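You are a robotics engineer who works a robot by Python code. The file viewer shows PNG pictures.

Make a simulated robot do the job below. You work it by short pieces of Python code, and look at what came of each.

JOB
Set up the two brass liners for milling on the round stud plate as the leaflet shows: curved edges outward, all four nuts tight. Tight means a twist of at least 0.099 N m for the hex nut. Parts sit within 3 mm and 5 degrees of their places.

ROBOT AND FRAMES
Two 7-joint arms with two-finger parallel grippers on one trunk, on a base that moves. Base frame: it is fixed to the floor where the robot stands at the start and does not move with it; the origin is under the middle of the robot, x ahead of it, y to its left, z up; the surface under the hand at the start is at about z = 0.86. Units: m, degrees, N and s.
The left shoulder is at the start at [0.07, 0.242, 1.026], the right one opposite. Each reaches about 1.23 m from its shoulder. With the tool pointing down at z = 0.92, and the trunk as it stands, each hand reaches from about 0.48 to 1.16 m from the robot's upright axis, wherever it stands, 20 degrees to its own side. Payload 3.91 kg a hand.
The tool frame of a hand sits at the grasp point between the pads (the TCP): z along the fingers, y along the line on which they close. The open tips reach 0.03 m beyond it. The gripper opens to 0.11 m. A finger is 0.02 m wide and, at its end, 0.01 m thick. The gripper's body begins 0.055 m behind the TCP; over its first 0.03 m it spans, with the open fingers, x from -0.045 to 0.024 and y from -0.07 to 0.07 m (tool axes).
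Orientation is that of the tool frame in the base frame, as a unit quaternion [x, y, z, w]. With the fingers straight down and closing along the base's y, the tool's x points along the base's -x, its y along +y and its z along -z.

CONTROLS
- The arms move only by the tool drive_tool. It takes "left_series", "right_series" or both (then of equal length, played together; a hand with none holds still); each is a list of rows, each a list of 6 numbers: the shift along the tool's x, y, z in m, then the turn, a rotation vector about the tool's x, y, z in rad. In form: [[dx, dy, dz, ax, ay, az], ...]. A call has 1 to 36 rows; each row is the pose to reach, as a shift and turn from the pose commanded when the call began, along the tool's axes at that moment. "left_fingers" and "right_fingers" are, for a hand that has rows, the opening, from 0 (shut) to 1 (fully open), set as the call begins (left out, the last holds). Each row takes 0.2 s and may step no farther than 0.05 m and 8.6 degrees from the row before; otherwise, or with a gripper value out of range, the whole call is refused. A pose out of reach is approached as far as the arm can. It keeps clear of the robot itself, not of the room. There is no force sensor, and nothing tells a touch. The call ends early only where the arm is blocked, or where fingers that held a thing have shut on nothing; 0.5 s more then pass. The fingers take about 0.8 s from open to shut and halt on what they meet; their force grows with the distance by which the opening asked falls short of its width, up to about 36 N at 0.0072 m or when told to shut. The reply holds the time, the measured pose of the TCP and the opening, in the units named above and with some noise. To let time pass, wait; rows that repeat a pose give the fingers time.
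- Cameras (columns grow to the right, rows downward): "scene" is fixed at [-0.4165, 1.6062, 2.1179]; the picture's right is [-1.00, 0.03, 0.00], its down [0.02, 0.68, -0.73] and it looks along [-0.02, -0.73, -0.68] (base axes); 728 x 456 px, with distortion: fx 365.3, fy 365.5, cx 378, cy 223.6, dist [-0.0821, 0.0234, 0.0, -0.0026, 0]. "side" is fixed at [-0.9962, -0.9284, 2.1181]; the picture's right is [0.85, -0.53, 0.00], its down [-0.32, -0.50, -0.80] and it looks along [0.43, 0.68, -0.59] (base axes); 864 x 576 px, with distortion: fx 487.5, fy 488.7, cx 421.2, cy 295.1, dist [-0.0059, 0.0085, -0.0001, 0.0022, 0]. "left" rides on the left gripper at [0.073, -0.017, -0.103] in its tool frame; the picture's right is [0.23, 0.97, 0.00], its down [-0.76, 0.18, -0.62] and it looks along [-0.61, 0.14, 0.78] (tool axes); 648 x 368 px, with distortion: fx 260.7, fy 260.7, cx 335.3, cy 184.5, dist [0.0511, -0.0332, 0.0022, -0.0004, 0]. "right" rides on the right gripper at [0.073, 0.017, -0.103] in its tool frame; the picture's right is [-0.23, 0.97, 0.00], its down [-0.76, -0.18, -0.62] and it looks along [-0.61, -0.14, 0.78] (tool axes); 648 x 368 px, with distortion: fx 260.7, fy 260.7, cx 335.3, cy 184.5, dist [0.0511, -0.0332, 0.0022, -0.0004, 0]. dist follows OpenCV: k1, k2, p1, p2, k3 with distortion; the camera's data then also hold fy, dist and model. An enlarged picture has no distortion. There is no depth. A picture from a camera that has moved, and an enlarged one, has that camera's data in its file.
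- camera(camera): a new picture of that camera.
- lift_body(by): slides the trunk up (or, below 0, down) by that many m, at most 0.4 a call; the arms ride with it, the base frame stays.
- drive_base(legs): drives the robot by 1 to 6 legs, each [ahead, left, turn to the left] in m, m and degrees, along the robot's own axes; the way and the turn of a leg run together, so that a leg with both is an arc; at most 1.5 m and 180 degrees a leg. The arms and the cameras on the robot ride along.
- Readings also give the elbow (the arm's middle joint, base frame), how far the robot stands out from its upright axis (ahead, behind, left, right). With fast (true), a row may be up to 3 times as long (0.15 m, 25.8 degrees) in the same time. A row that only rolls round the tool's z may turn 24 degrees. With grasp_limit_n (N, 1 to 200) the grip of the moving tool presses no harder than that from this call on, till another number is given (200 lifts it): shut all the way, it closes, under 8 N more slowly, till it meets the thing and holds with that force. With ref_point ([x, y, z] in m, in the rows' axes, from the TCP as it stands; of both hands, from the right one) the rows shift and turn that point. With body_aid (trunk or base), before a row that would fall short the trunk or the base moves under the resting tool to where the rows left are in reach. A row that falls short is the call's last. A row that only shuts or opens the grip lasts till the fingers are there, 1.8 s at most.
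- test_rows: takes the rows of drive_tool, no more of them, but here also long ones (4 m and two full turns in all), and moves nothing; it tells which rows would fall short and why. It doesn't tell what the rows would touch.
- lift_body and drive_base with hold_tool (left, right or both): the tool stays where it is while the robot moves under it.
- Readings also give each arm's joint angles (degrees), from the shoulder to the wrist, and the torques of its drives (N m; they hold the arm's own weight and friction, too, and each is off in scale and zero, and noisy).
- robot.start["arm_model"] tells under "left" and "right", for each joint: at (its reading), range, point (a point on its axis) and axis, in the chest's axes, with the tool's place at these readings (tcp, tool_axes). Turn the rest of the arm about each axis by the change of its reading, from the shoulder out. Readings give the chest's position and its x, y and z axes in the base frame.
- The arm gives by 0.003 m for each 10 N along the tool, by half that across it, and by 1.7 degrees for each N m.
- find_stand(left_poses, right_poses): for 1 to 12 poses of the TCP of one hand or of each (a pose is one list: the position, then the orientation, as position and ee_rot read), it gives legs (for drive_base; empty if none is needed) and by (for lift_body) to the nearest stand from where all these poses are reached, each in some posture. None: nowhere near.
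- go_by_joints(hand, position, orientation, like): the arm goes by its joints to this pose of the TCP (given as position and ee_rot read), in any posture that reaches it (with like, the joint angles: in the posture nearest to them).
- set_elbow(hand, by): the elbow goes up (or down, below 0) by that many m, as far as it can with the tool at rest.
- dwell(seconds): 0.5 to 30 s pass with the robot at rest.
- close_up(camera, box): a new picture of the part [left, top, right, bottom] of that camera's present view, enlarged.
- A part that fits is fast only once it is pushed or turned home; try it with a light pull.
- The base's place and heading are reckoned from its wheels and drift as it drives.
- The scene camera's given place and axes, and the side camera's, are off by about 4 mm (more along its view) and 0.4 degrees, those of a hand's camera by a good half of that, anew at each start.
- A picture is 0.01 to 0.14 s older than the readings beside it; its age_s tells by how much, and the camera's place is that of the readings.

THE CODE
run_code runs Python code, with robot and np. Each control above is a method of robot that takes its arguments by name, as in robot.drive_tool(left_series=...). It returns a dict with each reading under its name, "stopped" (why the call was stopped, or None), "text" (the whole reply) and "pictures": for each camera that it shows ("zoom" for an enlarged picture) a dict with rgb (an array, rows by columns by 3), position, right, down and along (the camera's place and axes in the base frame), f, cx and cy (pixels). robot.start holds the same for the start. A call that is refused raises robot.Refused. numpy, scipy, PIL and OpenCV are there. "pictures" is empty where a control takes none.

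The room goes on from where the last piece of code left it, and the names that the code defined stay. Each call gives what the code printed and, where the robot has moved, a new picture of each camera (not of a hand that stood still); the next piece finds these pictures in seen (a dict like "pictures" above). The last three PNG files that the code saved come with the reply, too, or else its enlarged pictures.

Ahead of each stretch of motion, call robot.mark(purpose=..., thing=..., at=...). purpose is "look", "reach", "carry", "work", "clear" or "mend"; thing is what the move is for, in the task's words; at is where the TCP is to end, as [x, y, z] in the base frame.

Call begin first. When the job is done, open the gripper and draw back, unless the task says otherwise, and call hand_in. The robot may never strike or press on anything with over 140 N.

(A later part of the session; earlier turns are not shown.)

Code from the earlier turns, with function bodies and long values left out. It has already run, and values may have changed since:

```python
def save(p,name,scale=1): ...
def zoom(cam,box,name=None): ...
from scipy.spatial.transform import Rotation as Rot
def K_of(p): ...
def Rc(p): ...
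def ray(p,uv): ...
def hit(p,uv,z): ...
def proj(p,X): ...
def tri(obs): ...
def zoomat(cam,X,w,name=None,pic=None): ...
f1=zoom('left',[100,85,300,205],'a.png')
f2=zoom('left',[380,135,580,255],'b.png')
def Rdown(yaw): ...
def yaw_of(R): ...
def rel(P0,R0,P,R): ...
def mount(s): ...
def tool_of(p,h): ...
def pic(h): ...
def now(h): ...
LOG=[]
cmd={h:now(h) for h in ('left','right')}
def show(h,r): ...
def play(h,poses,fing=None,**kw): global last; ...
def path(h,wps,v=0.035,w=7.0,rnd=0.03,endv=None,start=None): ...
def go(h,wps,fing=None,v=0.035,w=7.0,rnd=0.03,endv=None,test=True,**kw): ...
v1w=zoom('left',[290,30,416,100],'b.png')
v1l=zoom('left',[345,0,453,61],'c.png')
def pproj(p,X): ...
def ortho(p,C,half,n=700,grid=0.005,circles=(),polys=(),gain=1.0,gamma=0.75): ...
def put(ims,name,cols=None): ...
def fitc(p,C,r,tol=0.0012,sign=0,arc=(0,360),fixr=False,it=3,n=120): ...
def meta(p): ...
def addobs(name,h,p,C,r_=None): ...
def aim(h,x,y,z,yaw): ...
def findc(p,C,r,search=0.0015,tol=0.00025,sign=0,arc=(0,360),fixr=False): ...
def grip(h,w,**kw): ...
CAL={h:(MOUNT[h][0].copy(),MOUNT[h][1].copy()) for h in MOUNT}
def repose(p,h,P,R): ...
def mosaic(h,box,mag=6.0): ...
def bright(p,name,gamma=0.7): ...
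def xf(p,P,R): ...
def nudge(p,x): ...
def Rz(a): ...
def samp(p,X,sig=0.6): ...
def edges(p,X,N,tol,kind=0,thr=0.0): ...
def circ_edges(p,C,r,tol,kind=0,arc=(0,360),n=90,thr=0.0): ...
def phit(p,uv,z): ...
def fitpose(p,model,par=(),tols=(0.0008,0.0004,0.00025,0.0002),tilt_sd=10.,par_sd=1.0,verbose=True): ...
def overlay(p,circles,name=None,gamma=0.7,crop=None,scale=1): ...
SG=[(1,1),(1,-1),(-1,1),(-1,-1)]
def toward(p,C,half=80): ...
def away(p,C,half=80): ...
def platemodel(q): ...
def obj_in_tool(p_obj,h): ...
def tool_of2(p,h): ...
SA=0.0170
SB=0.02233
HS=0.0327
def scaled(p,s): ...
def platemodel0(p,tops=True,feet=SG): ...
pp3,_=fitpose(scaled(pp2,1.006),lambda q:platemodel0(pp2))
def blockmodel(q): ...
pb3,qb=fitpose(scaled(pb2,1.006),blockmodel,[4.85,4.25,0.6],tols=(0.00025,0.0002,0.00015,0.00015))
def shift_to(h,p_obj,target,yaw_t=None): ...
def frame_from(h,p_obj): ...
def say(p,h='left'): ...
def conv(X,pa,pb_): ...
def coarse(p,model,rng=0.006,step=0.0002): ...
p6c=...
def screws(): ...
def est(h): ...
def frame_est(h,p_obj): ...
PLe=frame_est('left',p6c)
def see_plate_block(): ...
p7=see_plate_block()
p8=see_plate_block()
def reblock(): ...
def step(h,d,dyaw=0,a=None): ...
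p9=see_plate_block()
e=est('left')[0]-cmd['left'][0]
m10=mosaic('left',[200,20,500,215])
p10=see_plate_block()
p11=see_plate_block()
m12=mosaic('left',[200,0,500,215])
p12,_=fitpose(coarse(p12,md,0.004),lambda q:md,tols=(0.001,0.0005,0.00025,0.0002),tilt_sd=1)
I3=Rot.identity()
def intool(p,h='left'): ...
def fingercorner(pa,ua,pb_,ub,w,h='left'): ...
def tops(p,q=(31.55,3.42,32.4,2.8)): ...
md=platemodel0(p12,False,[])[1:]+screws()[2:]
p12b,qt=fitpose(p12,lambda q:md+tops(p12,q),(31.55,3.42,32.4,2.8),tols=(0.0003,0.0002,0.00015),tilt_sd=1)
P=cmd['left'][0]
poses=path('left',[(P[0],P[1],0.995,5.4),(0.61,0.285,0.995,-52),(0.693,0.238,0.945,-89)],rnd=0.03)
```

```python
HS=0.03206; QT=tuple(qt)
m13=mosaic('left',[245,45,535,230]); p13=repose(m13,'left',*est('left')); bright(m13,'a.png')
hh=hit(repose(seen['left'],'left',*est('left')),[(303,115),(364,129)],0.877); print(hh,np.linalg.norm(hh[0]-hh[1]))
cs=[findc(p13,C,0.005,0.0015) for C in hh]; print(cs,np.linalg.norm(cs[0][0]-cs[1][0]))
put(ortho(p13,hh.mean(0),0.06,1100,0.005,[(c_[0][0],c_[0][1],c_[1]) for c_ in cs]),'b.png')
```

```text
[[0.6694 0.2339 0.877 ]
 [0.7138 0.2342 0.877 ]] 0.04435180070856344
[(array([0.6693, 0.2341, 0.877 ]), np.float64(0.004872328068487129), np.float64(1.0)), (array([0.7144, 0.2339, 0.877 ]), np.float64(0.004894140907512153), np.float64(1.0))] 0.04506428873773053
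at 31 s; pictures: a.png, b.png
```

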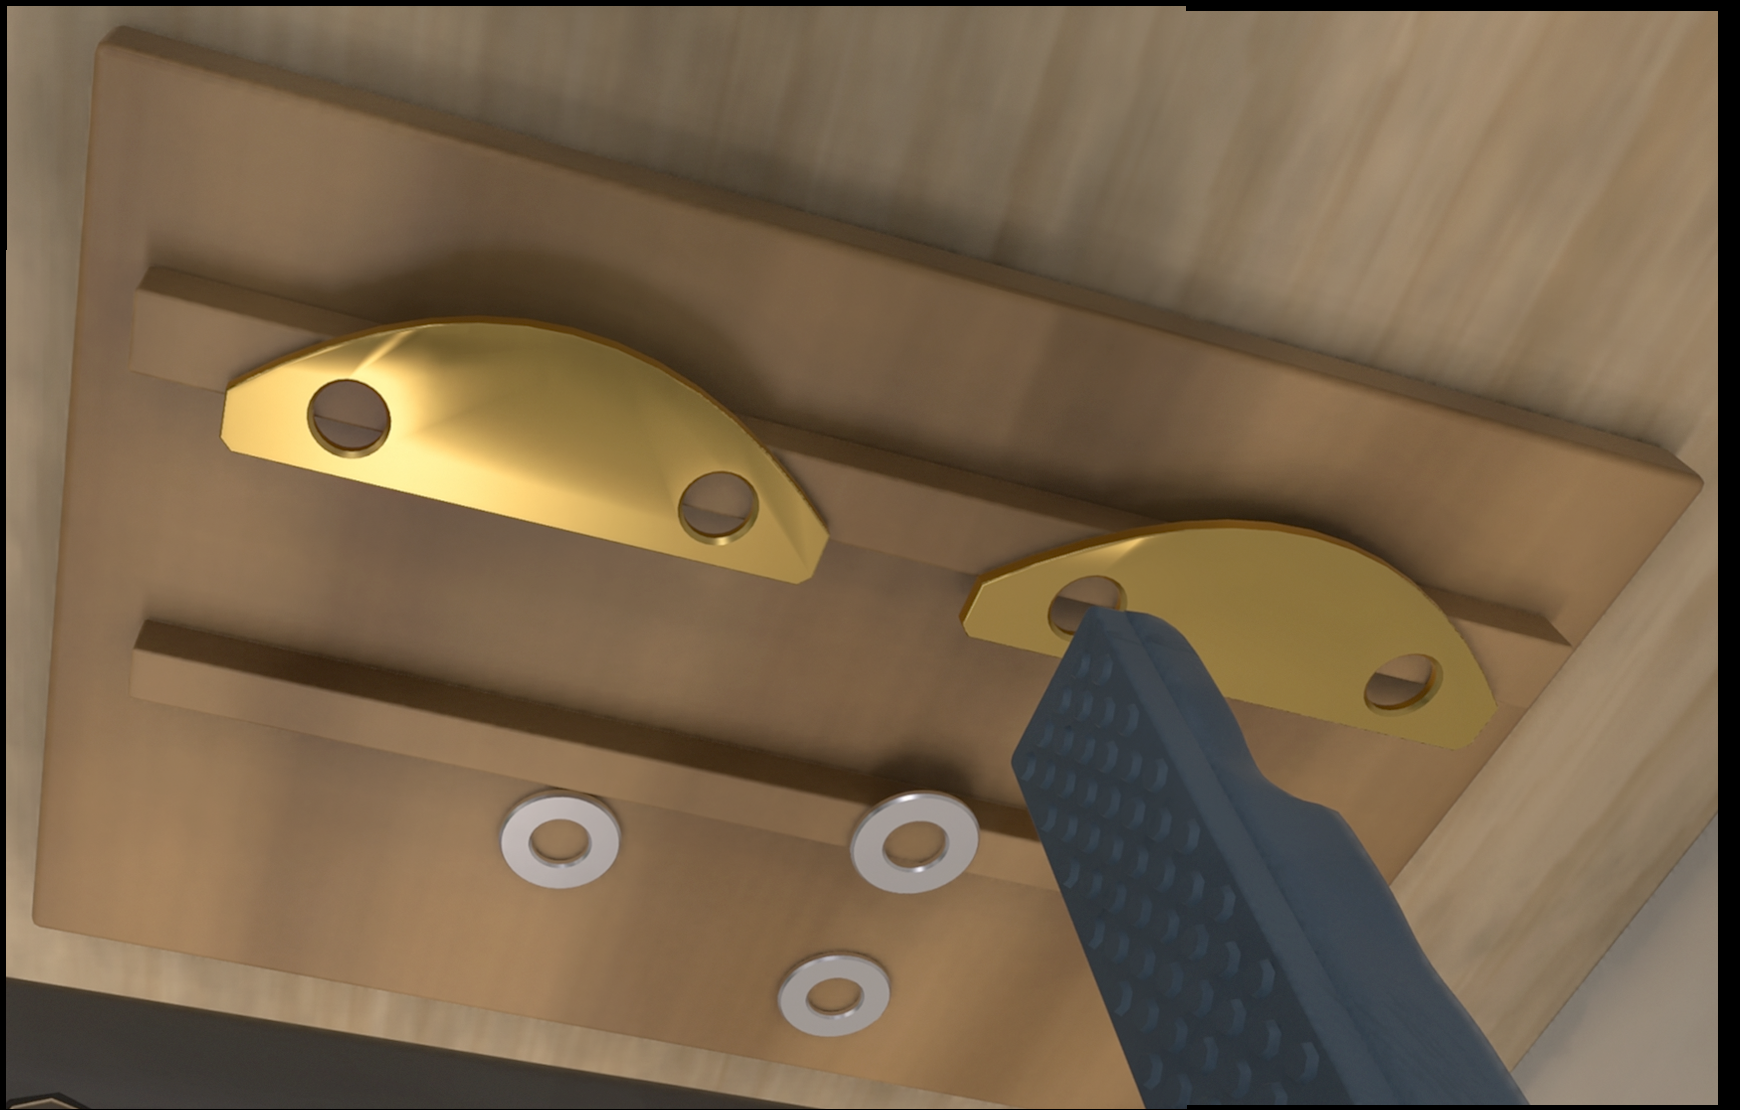

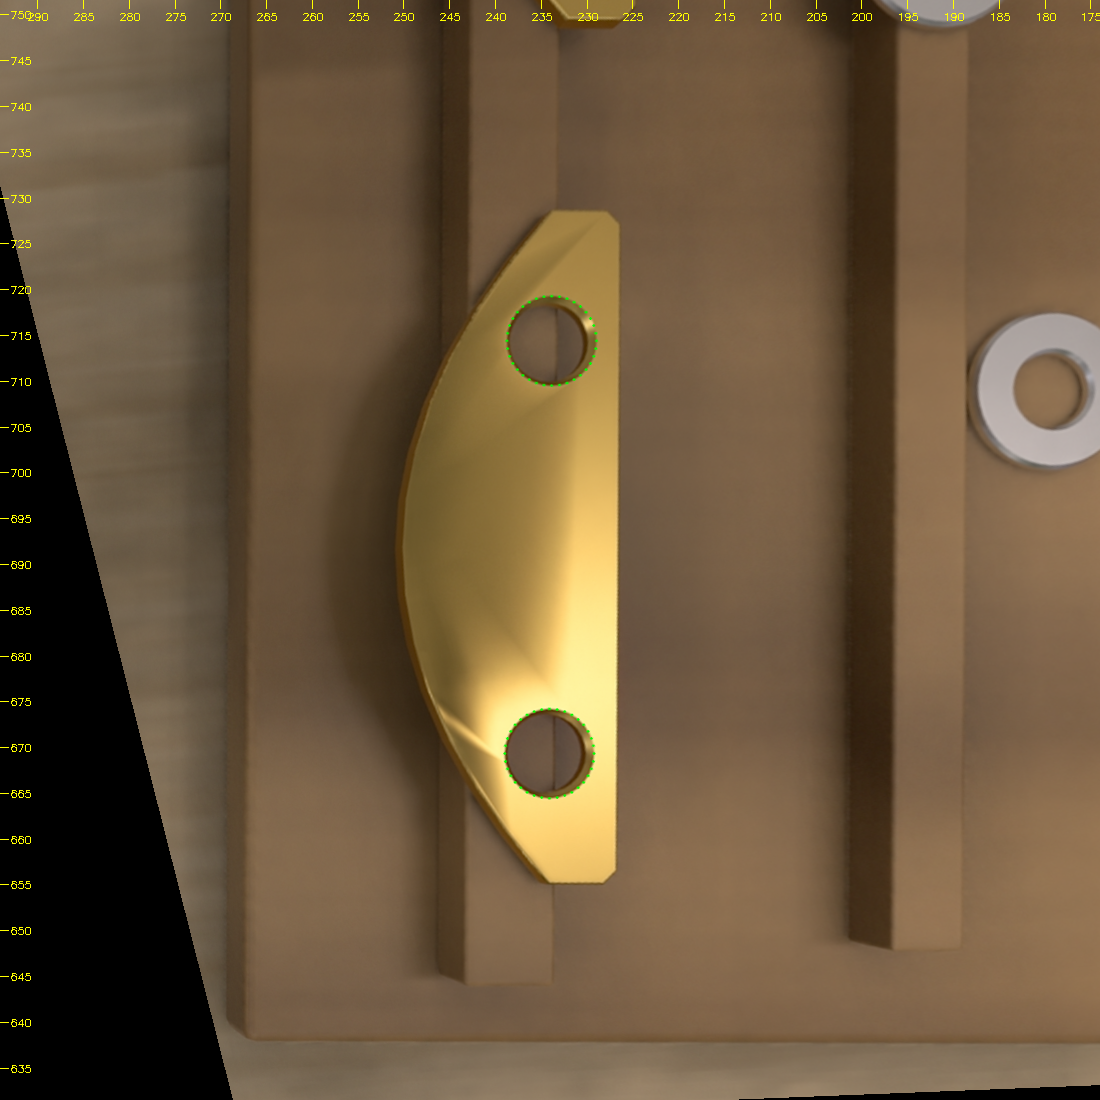

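```python
def est_log(i):
    h,P,R,_,_,rd=LOG[i]; return (P+np.array(rd[h+'_position']))/2,Rot.concatenate([R,Rot.from_quat(rd[h+'_ee_rot'])]).mean()
HE=[('left',meta(p),)+est_log(i) for i,p in ((4,pp3),(5,p6c),(6,p7),(7,p8),(8,p9),(10,p10),(11,p11),(12,p12b))]
def tilt_resid(h):
    out=[]
    for hh_,p,P,R in HE:
        if hh_!=h: continue
        Po,Ro=tool_of2(p,h); a=yaw_of(R)-yaw_of(Ro)
        out.append(np.r_[(R.inv()*Rz(a)*Ro).as_rotvec(degrees=True)[:2],(a+180)%360-180,(P-Rz(a).apply(Po))*1e3,yaw_of(R)])
    return np.array(out)
o=tilt_resid('left'); print(o)
d=Rot.from_rotvec(np.r_[o[:,:2].mean(0),0],degrees=True)
CAL['left']=(CAL['left'][0],d.as_matrix()@CAL['left'][1])
c1,c2=fingercorner(f1,(434,60),f2,(181,37),0.1102),fingercorner(f1,(434,160),f2,(138,117),0.1102); print(c1,c2)
fc=(c1[0]+c2[0])/2; CAL['left']=(CAL['left'][0]-(fc-[0,0.1,30])*1e-3,CAL['left'][1]); print(CAL['left'])
o=tilt_resid('left'); print(o); PLe=(o[:,3:6].mean(0)*1e-3,o[:,2].mean()); print(PLe)
say(pb3)
# liner frame: origin between holes on top face, y along the holes, curved edge toward -x
def linermodel(q=(4.84,)): return [(np.array([0,sy*SB,0]),q[0]*1e-3,0,(0,360),90) for sy in (1,-1)]
def fit_liner(p,C,a,search=0.004):
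    q=xf(p,C,Rz(a)); q,_=fitpose(coarse(q,linermodel(),search,0.0001),lambda _:linermodel(),tols=(0.0003,0.0002,0.00015),tilt_sd=0.02); say(q); return q
p13=repose(m13,'left',*est('left'))
l13=fit_liner(p13,[0.6913,0.2335,0.878],-90.2); L1=frame_est('left',l13); print(L1)
put(ortho(l13,[0,0,0],0.045,1100,0.005,[(0,SB,0.00484),(0,-SB,0.00484)]),'a.png')
```

```text
[[  0.2011  -0.1525   5.4664 490.0267 374.705  880.282    3.8306]
 [  0.1696  -0.2747   5.484  489.7    374.7124 880.5882   5.6538]
 [  0.1536  -0.228    5.4479 489.9698 375.6174 880.0396   5.6368]
 [  0.2006  -0.35     5.4602 490.2407 375.6287 880.0055   5.45  ]
 [  0.2     -0.3234   5.4777 490.2608 375.1877 879.5558   5.4473]
 [  0.0645  -0.392    5.4875 489.8177 375.4859 880.3926   5.4489]
 [  0.1432  -0.416    5.4261 489.9078 374.6573 880.2876   5.4303]
 [  0.2066  -0.1763   5.4717 489.7598 375.2929 880.5234   5.4479]]
(array([ 9.8935,  0.1212, 29.2038]), array([0.0001, 0.0001])) (array([-9.2434,  0.1537, 29.1983]), array([0.0002, 0.0002]))
(array([ 0.0727, -0.017 , -0.1022]), array([[ 0.2292, -0.7588, -0.6097],
       [ 0.9734,  0.1805,  0.1412],
       [ 0.0029, -0.6258,  0.78  ]]))
[[  0.0337   0.1366   5.4665 490.89   374.4237 879.8014   3.8306]
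 [  0.0022   0.0144   5.4841 490.5719 374.4581 880.1081   5.6538]
 [ -0.0138   0.0611   5.448  490.8416 375.3626 879.5595   5.6368]
 [  0.0332  -0.0609   5.4598 491.1132 375.3697 879.5291   5.45  ]
 [  0.0326  -0.0343   5.4775 491.1324 374.9313 879.0761   5.4473]
 [ -0.1029  -0.1029   5.4866 490.6911 375.2308 879.9156   5.4489]
 [ -0.0242  -0.1269   5.4256 490.7801 374.4019 879.8088   5.4303]
 [  0.0392   0.1128   5.4721 490.6301 375.0356 880.0418   5.4479]]
(array([0.4908, 0.3749, 0.8797]), np.float64(5.465019109001293))
tool [-2.64 -0.05 17.86] yaw -0.04 tilt(own) [-0.32  0.21]
fit [ 0.0838  0.117  -0.0555 -0.0009  0.001   0.0401] inl [90, 90]
tool [-6.22 -0.61 67.93] yaw 1.31 tilt(own) [ 0.07 -0.18]
(array([0.6912, 0.2335, 0.8781]), np.float64(-90.240106510268))
at 31 s; pictures: a.png
```

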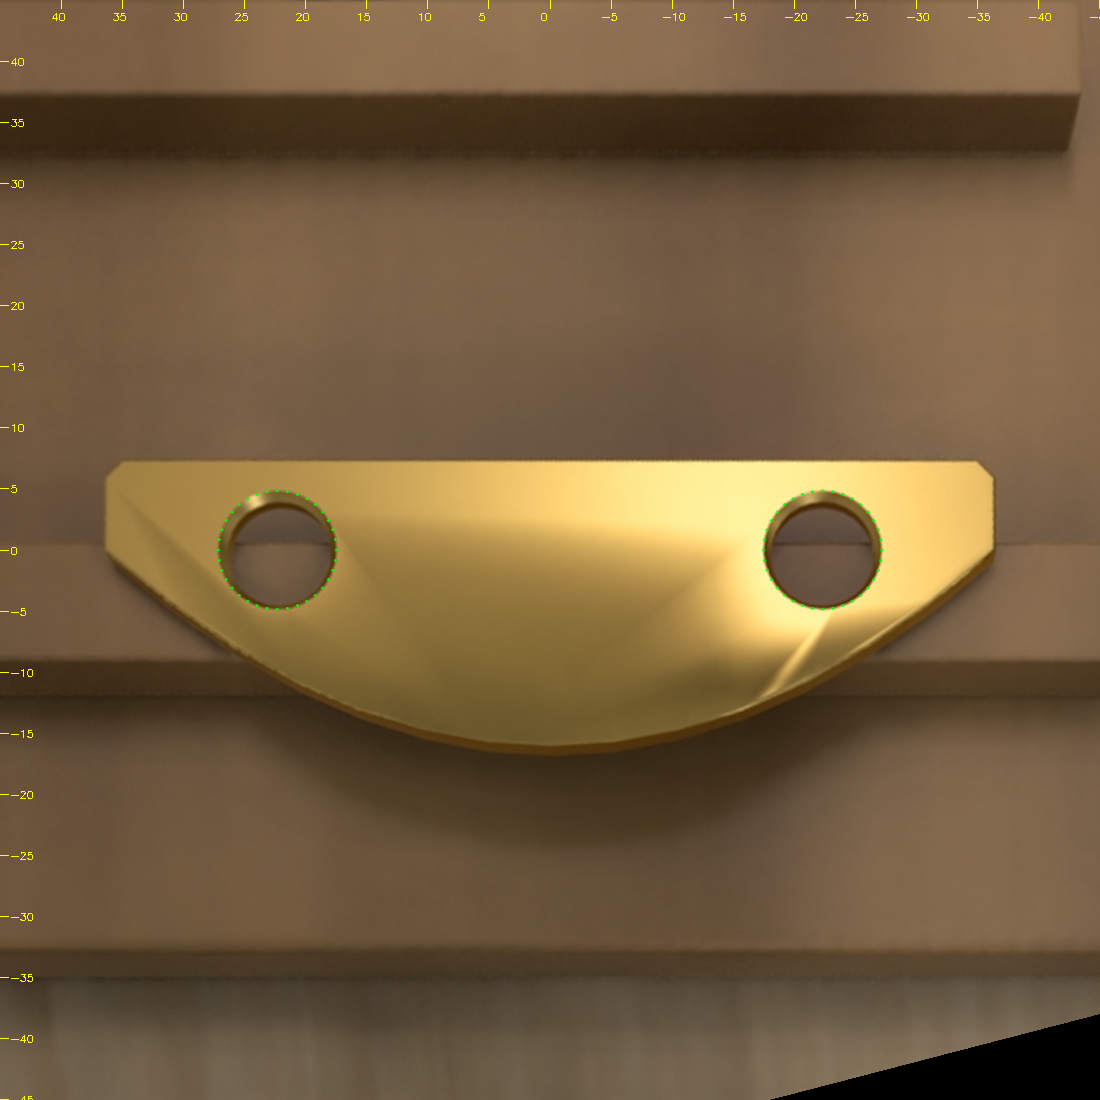

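```python
BIAS={'left':np.array([-0.0006,-0.0002,0.0016]),'right':np.zeros(3)}
def W(F,X,yaw=0,h='left'):
    return tuple(F[0]+Rz(F[1]).apply(np.array(X)*1e-3)-BIAS[h])+(F[1]+yaw,)
r=go('left',[W(L1,[2.5,0,45]),W(L1,[2.5,0,30.5])],fing=0.082,v=0.012,rnd=0.008,endv=0.002)
def see_liner(F,box=[260,95,420,175]):
    m=mosaic('left',box); q=fit_liner(repose(m,'left',*est('left')),*F); return q
l14=see_liner(L1,[240,85,440,190]); overlay(l14,linermodel(),'a.png')
```

```text
left t 32.8 P [0.6916 0.2315 0.9081] yaw -90.20 err mm [-0.14  0.3   1.11] rot [-0.14  0.06  0.04] w 0.0818 stopped None
   q [69.6, 52.4, -84.0, 113.3, 74.1, -85.1, -29.3] tau [35.47, 5.16, 18.62, 6.78, -0.48, 0.5, -0.39] elbow [0.4093, 0.6475, 1.1546]
fit [-0.5508 -0.1822  1.139  -0.0006  0.0018 -0.0206] inl [90, 90]
tool [ 1.24  0.26 30.22] yaw 0.04 tilt(own) [-0.07 -0.11]
at 33 s; pictures: scene, left, side, a.png
```

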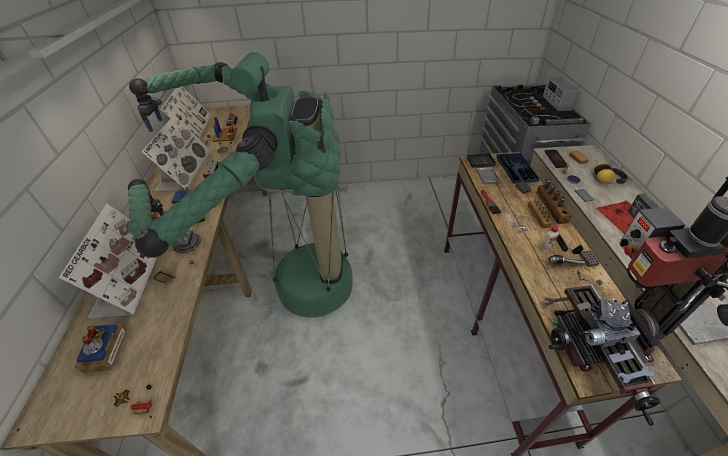

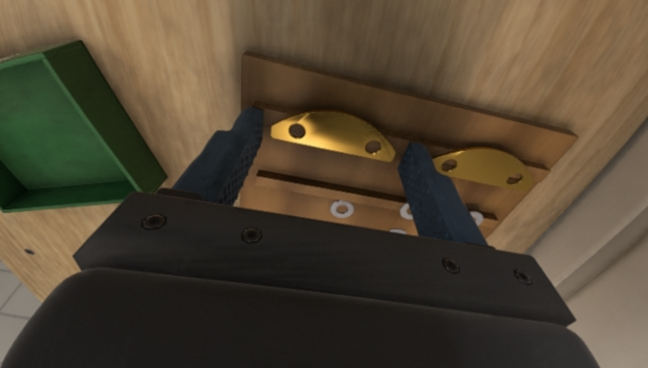

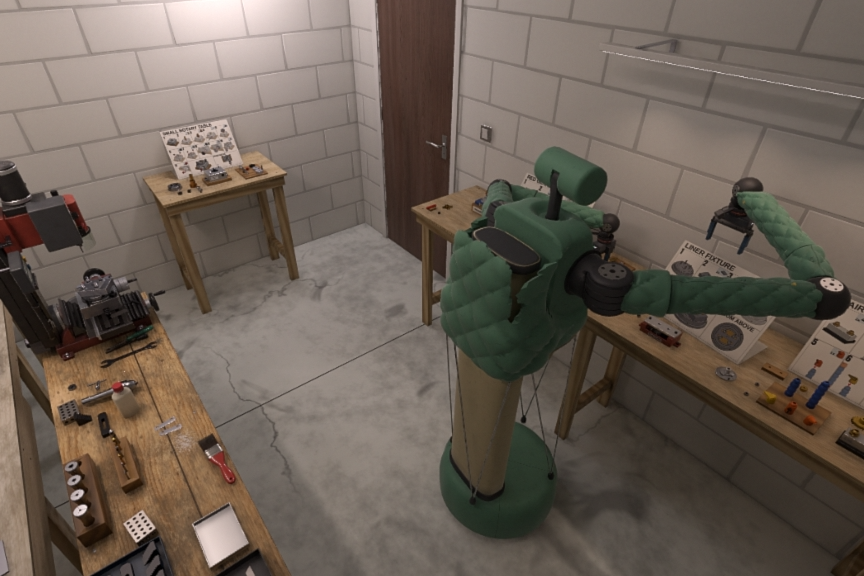

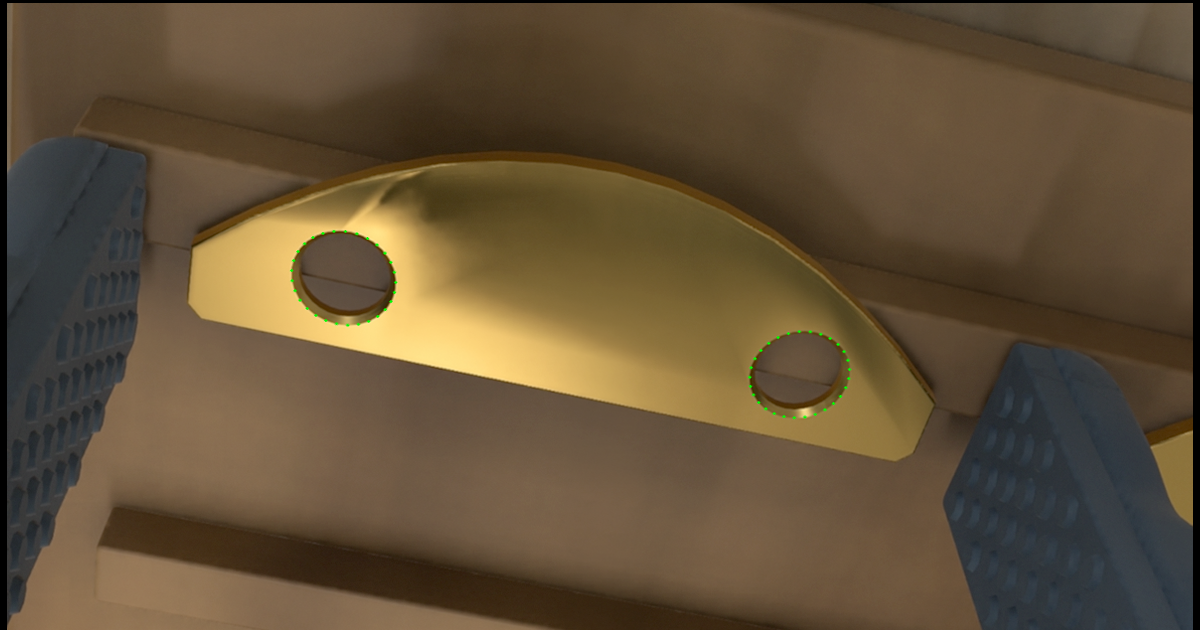

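```python
r=go('left',[step('left',[0.5,-0.2,-3.0],a=L1[1])],v=0.0015)
l15=see_liner(L1,[240,85,440,190]); overlay(l15,linermodel(),'a.png')
put(ortho(l15,[-0.008,0.012,0],0.018,900,0.002),'b.png')
```

```text
left t 33.6 P [0.6916 0.2312 0.9081] yaw -90.20 err mm [0.07 0.55 4.1 ] rot [-0.06  0.06  0.04] w 0.0818 stopped None
   q [69.5, 52.3, -84.1, 113.2, 74.0, -85.2, -29.3] tau [32.25, 2.76, 15.93, 5.7, -0.4, 1.04, -0.46] elbow [0.4078, 0.6479, 1.1527]
fit [-0.5466 -0.2075  1.13   -0.001   0.0013 -0.0246] inl [90, 90]
tool [ 1.42  0.19 30.2 ] yaw 0.04 tilt(own) [-0.07  0.01]
at 34 s; pictures: scene, side, a.png, b.png
```

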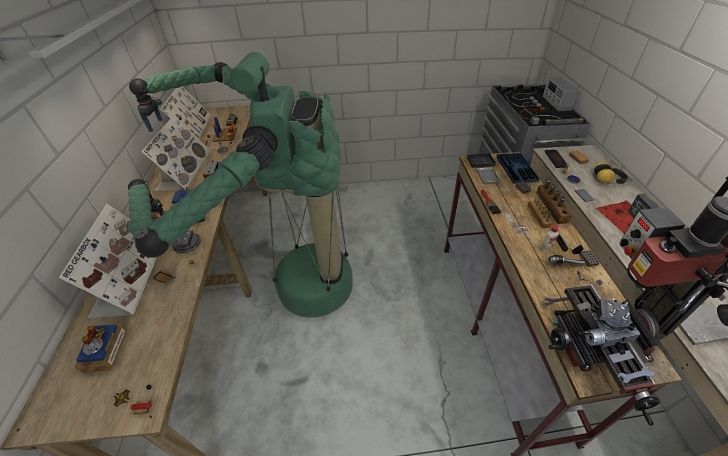

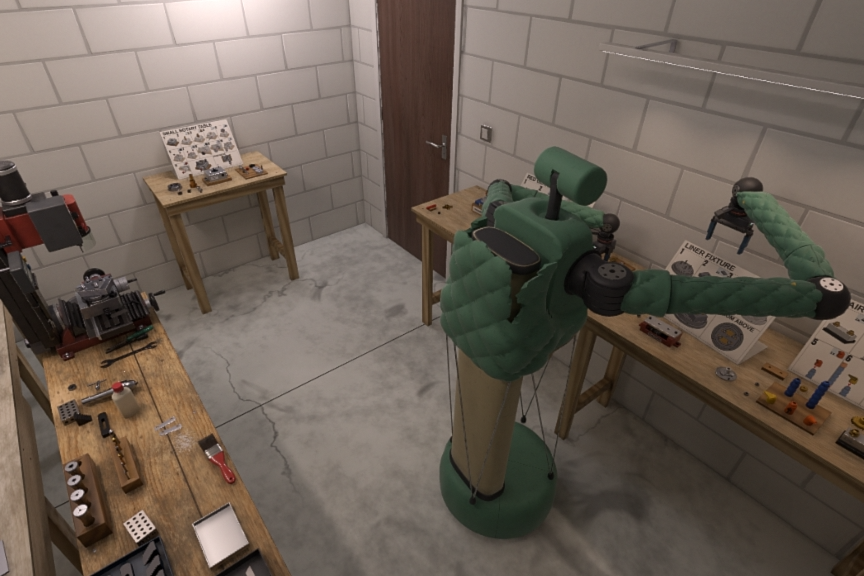

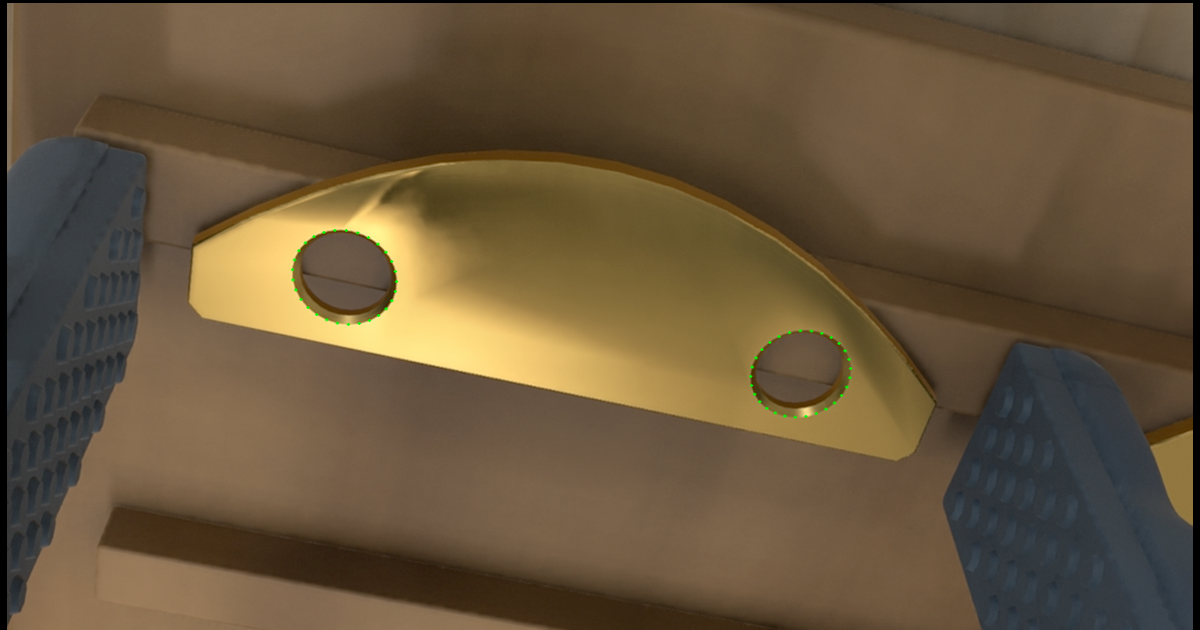

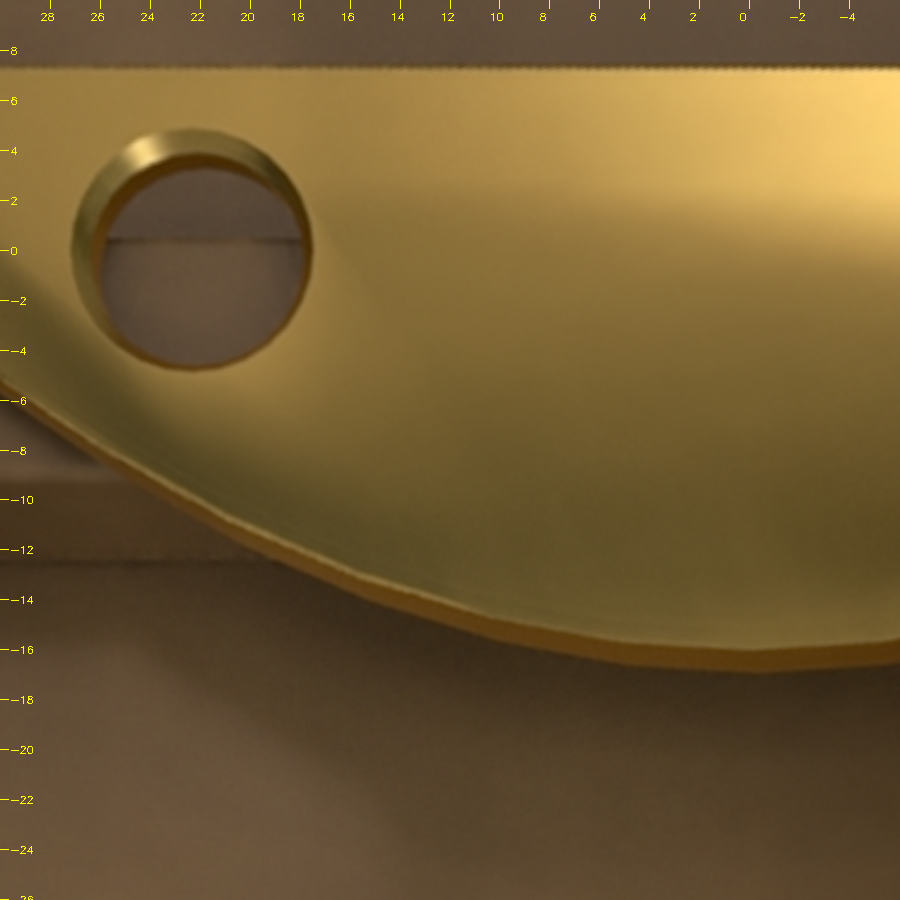

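```python
P,R=cmd['left']
r=play('left',[(P+[0,0,0.0015],R),(P+[0,0,0.0026],R)],fing=0.0,grasp_limit_n=15)
l16=see_liner(L1,[240,85,440,190]); overlay(l16,linermodel(),'a.png')
```

```text
left t 34.5 P [0.6916 0.2295 0.9088] yaw -90.29 err mm [ 0.   -1.17  2.26] rot [ 0.11  0.15 -0.05] w 0.0727 stopped None
   q [69.6, 52.2, -84.1, 113.4, 74.0, -85.4, -29.0] tau [36.38, 5.4, 19.41, 6.66, -0.41, 0.38, -0.42] elbow [0.4095, 0.6467, 1.1543]
fit [ 0.1023  0.0437 -0.0221 -0.0006  0.0018 -0.0444] inl [90, 90]
tool [ 2.68 -0.14 30.23] yaw 0.01 tilt(own) [-0.11  0.1 ]
at 34 s; pictures: scene, left, side, a.png
```

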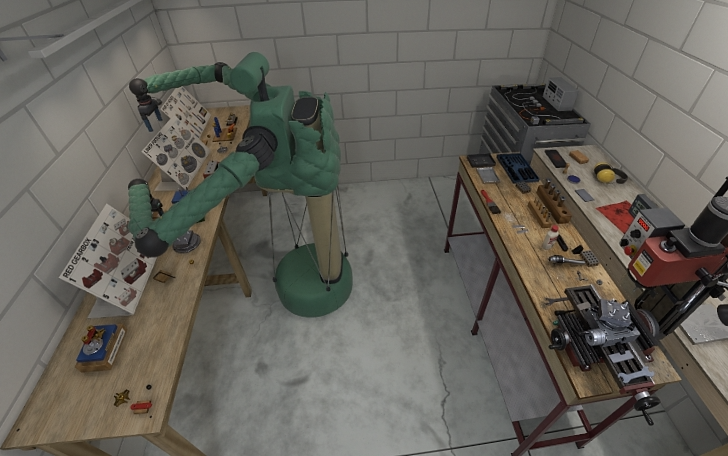

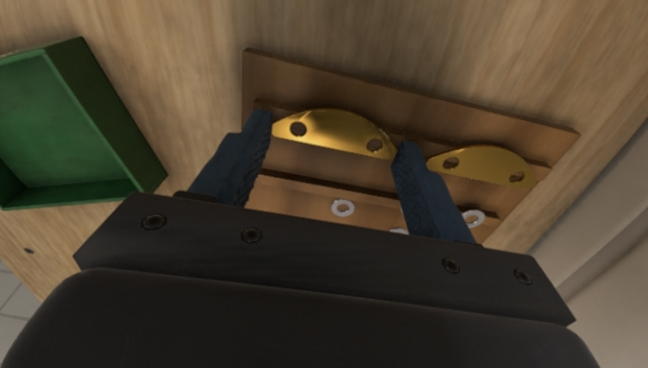

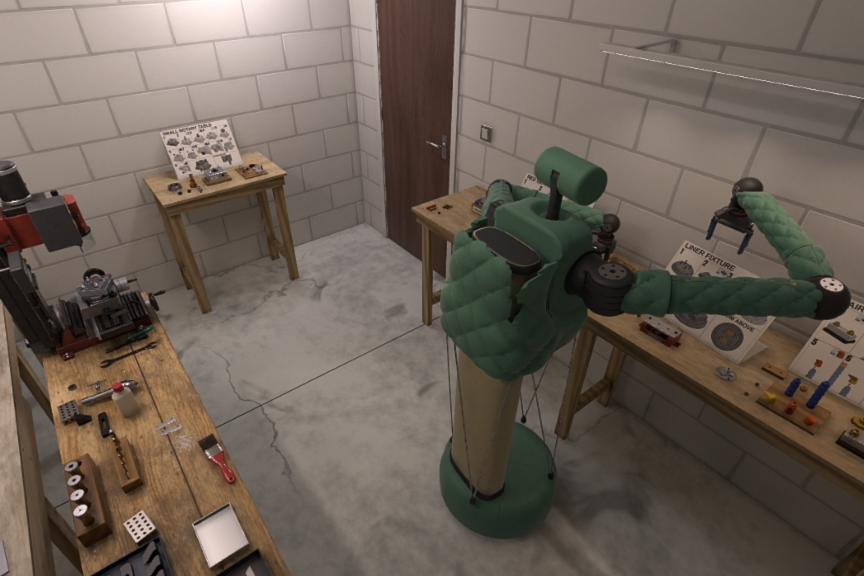

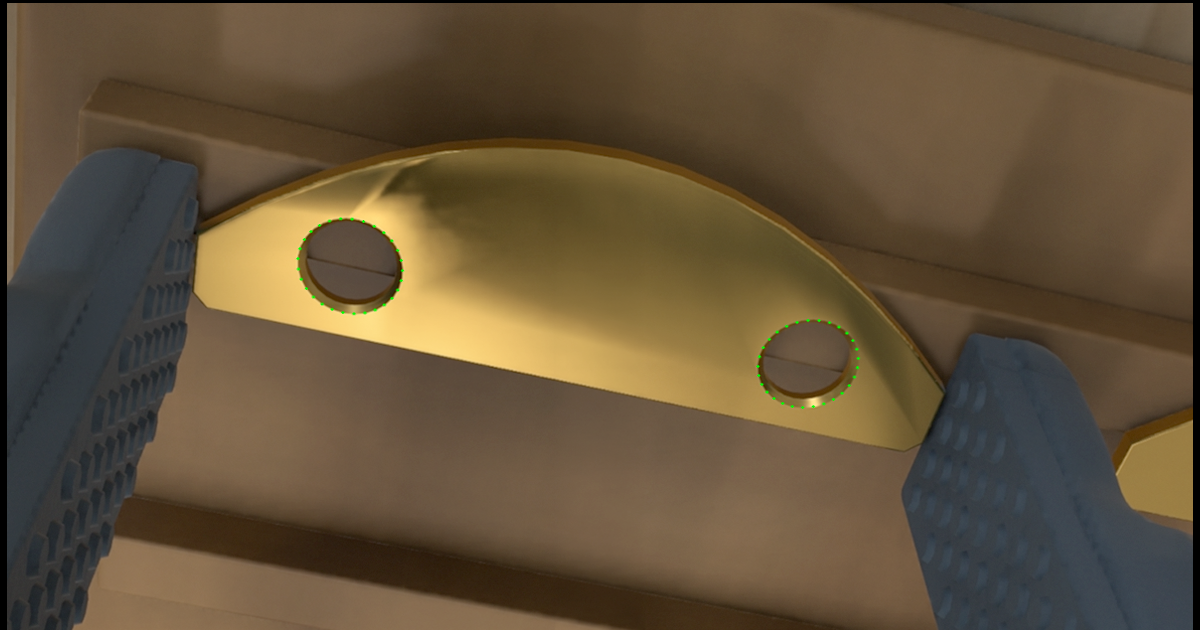

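```python
TIP={'left':32.4,'right':32.4}
robot.mark(purpose='carry',thing='first brass liner',at=[float(v) for v in W(PLe,[-14.3,0,52.4])[:3]])
P=cmd['left'][0]
r=go('left',[(P[0],P[1],0.96,-90.2),(0.60,0.29,0.985,-45),W(PLe,[-14.3,-0.1,100]),W(PLe,[-14.3,-0.1,69.5])],rnd=0.025,endv=0.002)
def platefull(p): return platemodel0(p,False,[])[1:]+screws()+tops(p,QT)
def see_plate(h,box=[200,0,480,215],keep=True,name='a.png',m=None):
    m=m or mosaic(h,box); E=est(h)
    p=xf(repose(m,h,*E),PLe[0],Rz(PLe[1])); md=platefull(p)
    p,_=fitpose(coarse(p,md,0.005),lambda q:md,tols=(0.0008,0.0004,0.00025,0.0002),tilt_sd=0.5); say(p,h)
    if keep: HE.append((h,meta(p))+E)
    if name: overlay(p,md,name,scale=0.7)
    return p
def samecam(pold,pnew):
    q=dict(pold); q.update(rgb=pnew['rgb'],f=pnew['f'],cx=pnew['cx'],cy=pnew['cy']); return q
def liner_offset(p,lold,sx):
    q=samecam(lold,p); q,_=fitpose(coarse(q,linermodel(),0.002,0.0001),lambda _:linermodel(),tols=(0.0003,0.0002,0.00015),tilt_sd=0.05); say(q)
    Hs=conv([[0,SB,-0.0022],[0,-SB,-0.0022]],q,p); Hs=Hs[np.argsort(-Hs[:,1])]
    d=1e3*(Hs-[[sx*SA,SB,HS],[sx*SA,-SB,HS]]); dy=-np.degrees((d[0,0]-d[1,0])/(2e3*SB)); print('offset',d.mean(0),'yaw',dy); return q,d.mean(0),dy
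p17=see_plate('left'); l17,d,dy=liner_offset(p17,l16,-1)
```

```text
left t 39.3 P [0.4738 0.3727 0.9466] yaw 5.38 err mm [-3.41 -0.92 -1.04] rot [-0.03  0.16 -0.08] w 0.0726 stopped None
   q [61.4, 81.2, -79.5, 138.6, 73.5, -81.4, 63.7] tau [17.12, 13.26, 15.61, 6.57, -0.48, 0.39, -0.39] elbow [0.1775, 0.7713, 1.2257]
fit [-0.1824 -0.0112  0.1173 -0.0696  0.0516  0.0384] inl [71, 116, 0, 0, 40, 60, 37, 22, 38, 33, 14, 24, 26, 35]
tool [-15.5    0.23  67.3 ] yaw -0.04 tilt(own) [-0.07  0.25]
fit [ 0.1445  0.0091 -0.0533  0.0078  0.009   0.0361] inl [59, 82]
tool [ 2.63 -0.13 30.18] yaw 0.05 tilt(own) [-0.11  0.11]
offset [-1.2097  0.3874  2.8669] yaw -0.09046414196250373
at 39 s; pictures: scene, left, side, a.png
```

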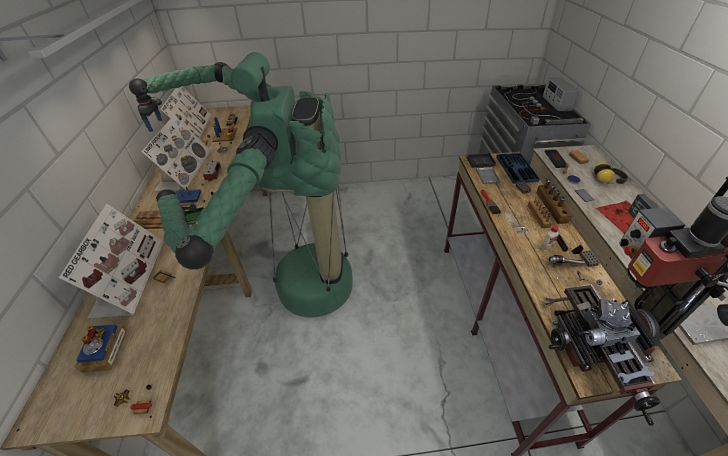

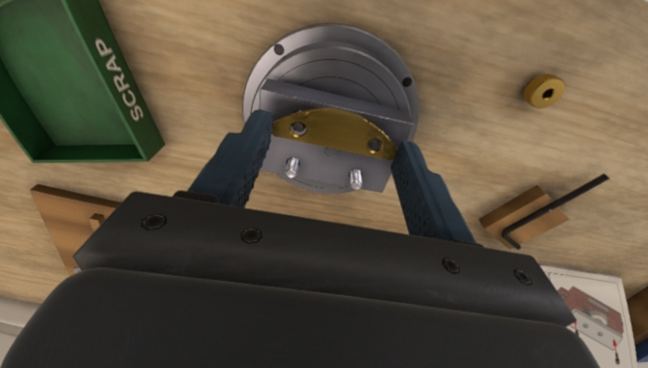

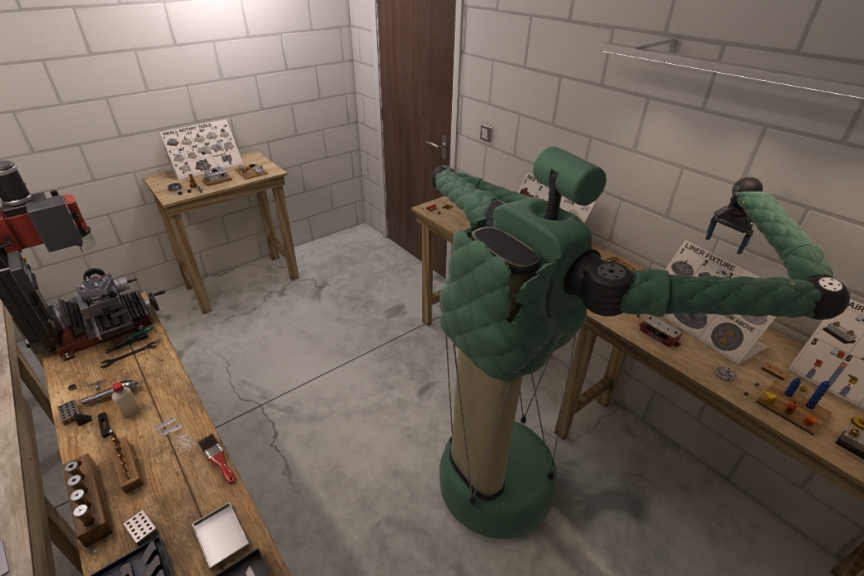

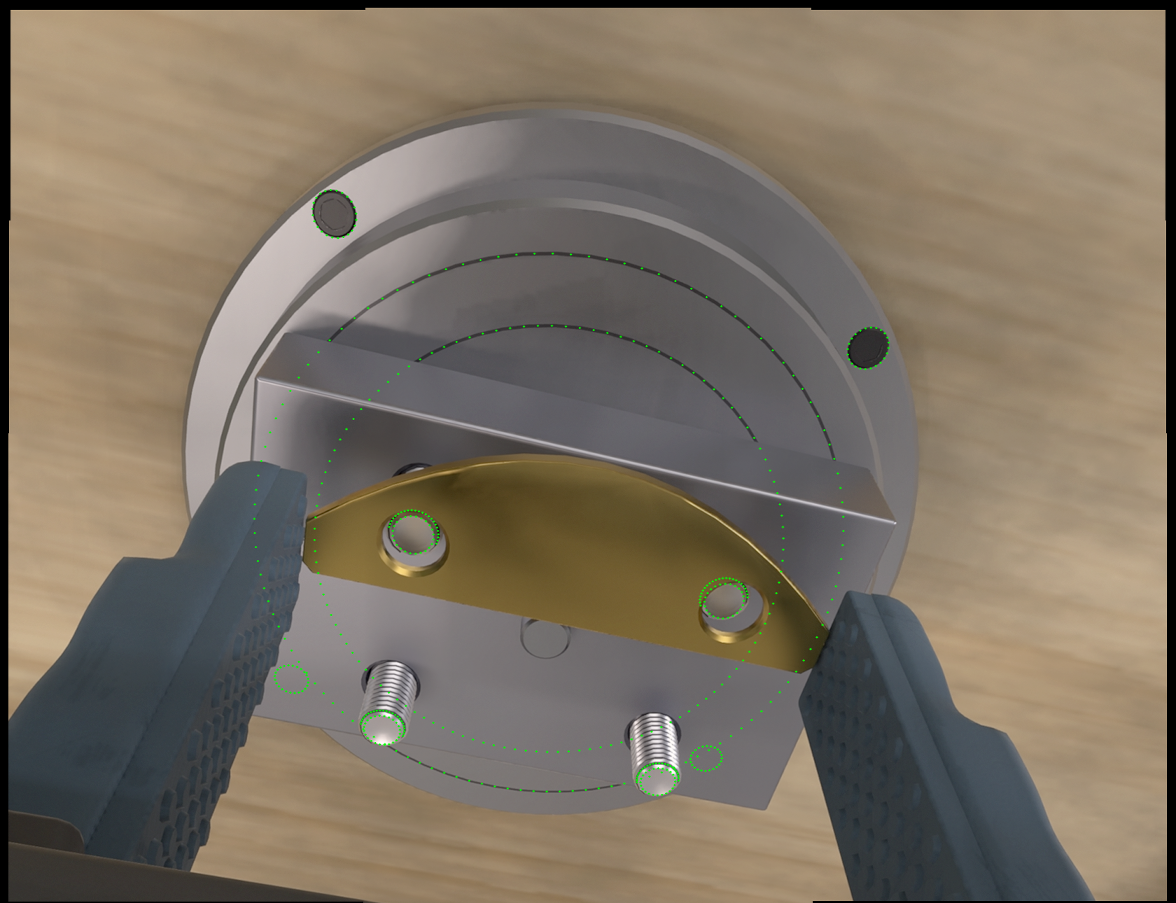

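```python
r=go('left',[step('left',[1.0,-0.4,-2.7])],v=0.002)
p18=see_plate('left'); l18,d,dy=liner_offset(p18,l17,-1)
```

```text
left t 40.0 P [0.4756 0.374  0.9465] yaw 5.36 err mm [-2.61  0.68  1.56] rot [-0.07  0.15 -0.11] w 0.0726 stopped None
   q [61.4, 81.0, -79.5, 138.4, 73.4, -81.4, 63.6] tau [17.52, 12.77, 15.73, 6.35, -0.43, 0.45, -0.37] elbow [0.1761, 0.7729, 1.2267]
fit [ 0.2655  0.0537 -0.3914 -0.0878  0.059   0.0121] inl [70, 116, 1, 0, 59, 57, 36, 20, 35, 32, 9, 27, 9, 22]
tool [-13.89  -0.03  66.34] yaw -0.08 tilt(own) [-0.11  0.25]
fit [ 0.0783 -0.0006  0.0264  0.0046  0.0056 -0.0092] inl [62, 73]
tool [ 2.61 -0.14 30.2 ] yaw 0.04 tilt(own) [-0.1   0.11]
offset [0.4153 0.103  1.8816] yaw -0.11961425655548993
at 40 s; pictures: scene, side, a.png
```

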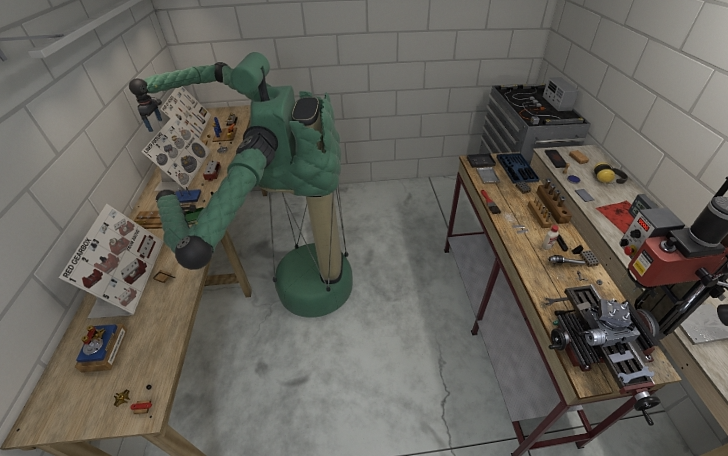

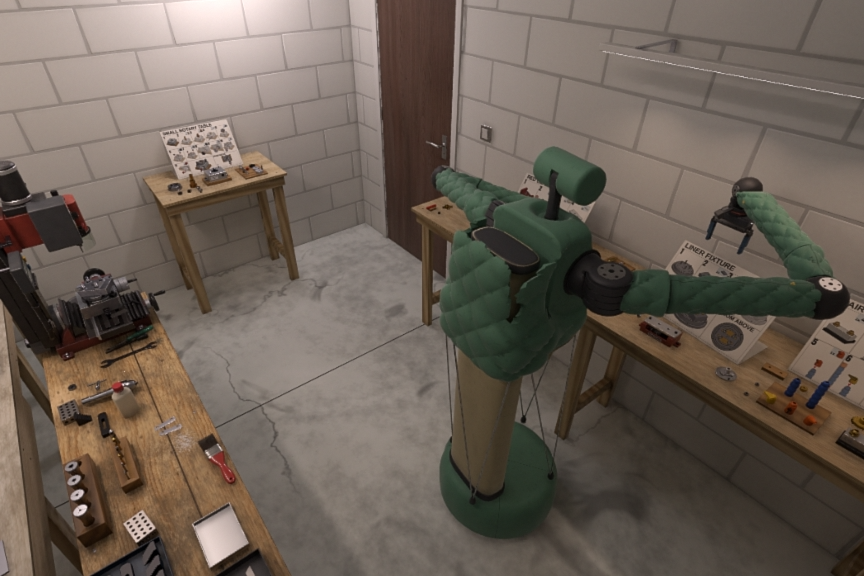

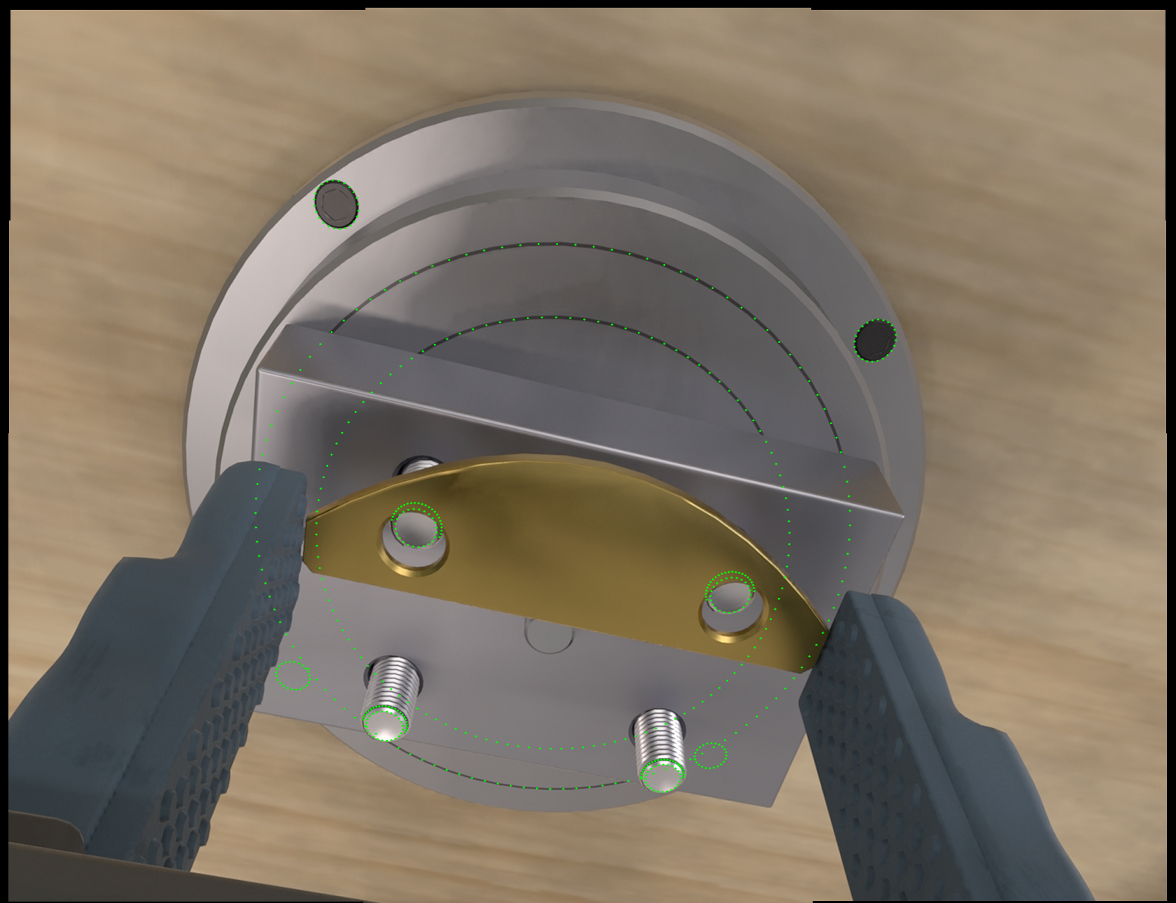

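```python
r=go('left',[step('left',[-0.35,-0.15,-4.8],0.05)],v=0.002)
p19=see_plate('left'); l19,d,dy=liner_offset(p19,l18,-1)
if np.hypot(*d[:2])<0.6 and d[2]<-2:
    r=go('left',[step('left',[-d[0]*0.8,-d[1]*0.8,-2]),step('left',[-d[0]*0.8,-d[1]*0.8,-11.7-d[2]])],v=0.003,endv=0.002)
    p20=see_plate('left'); l20,d,dy=liner_offset(p20,l19,-1)
```

```text
left t 40.8 P [0.4773 0.3729 0.9423] yaw 5.44 err mm [-0.64 -0.28  2.15] rot [-0.04  0.16 -0.07] w 0.0726 stopped None
   q [61.1, 80.9, -79.7, 138.2, 73.1, -81.2, 63.7] tau [16.97, 13.84, 15.26, 6.37, -0.63, 0.56, -0.48] elbow [0.1799, 0.7719, 1.2232]
fit [-0.3012 -0.089   0.6831 -0.0838  0.0679 -0.0278] inl [70, 114, 1, 0, 58, 53, 38, 23, 36, 31, 29, 33, 29, 27]
tool [-13.6   -0.37  62.76] yaw -0.08 tilt(own) [-0.09  0.26]
fit [ 0.1306  0.0029 -0.1018  0.0015  0.0024 -0.0338] inl [81, 73]
tool [ 2.64 -0.14 30.1 ] yaw 0.00 tilt(own) [-0.1   0.11]
offset [ 0.6686 -0.2204 -1.5933] yaw -0.08410904908631432
at 41 s; pictures: scene, left, side, a.png
```

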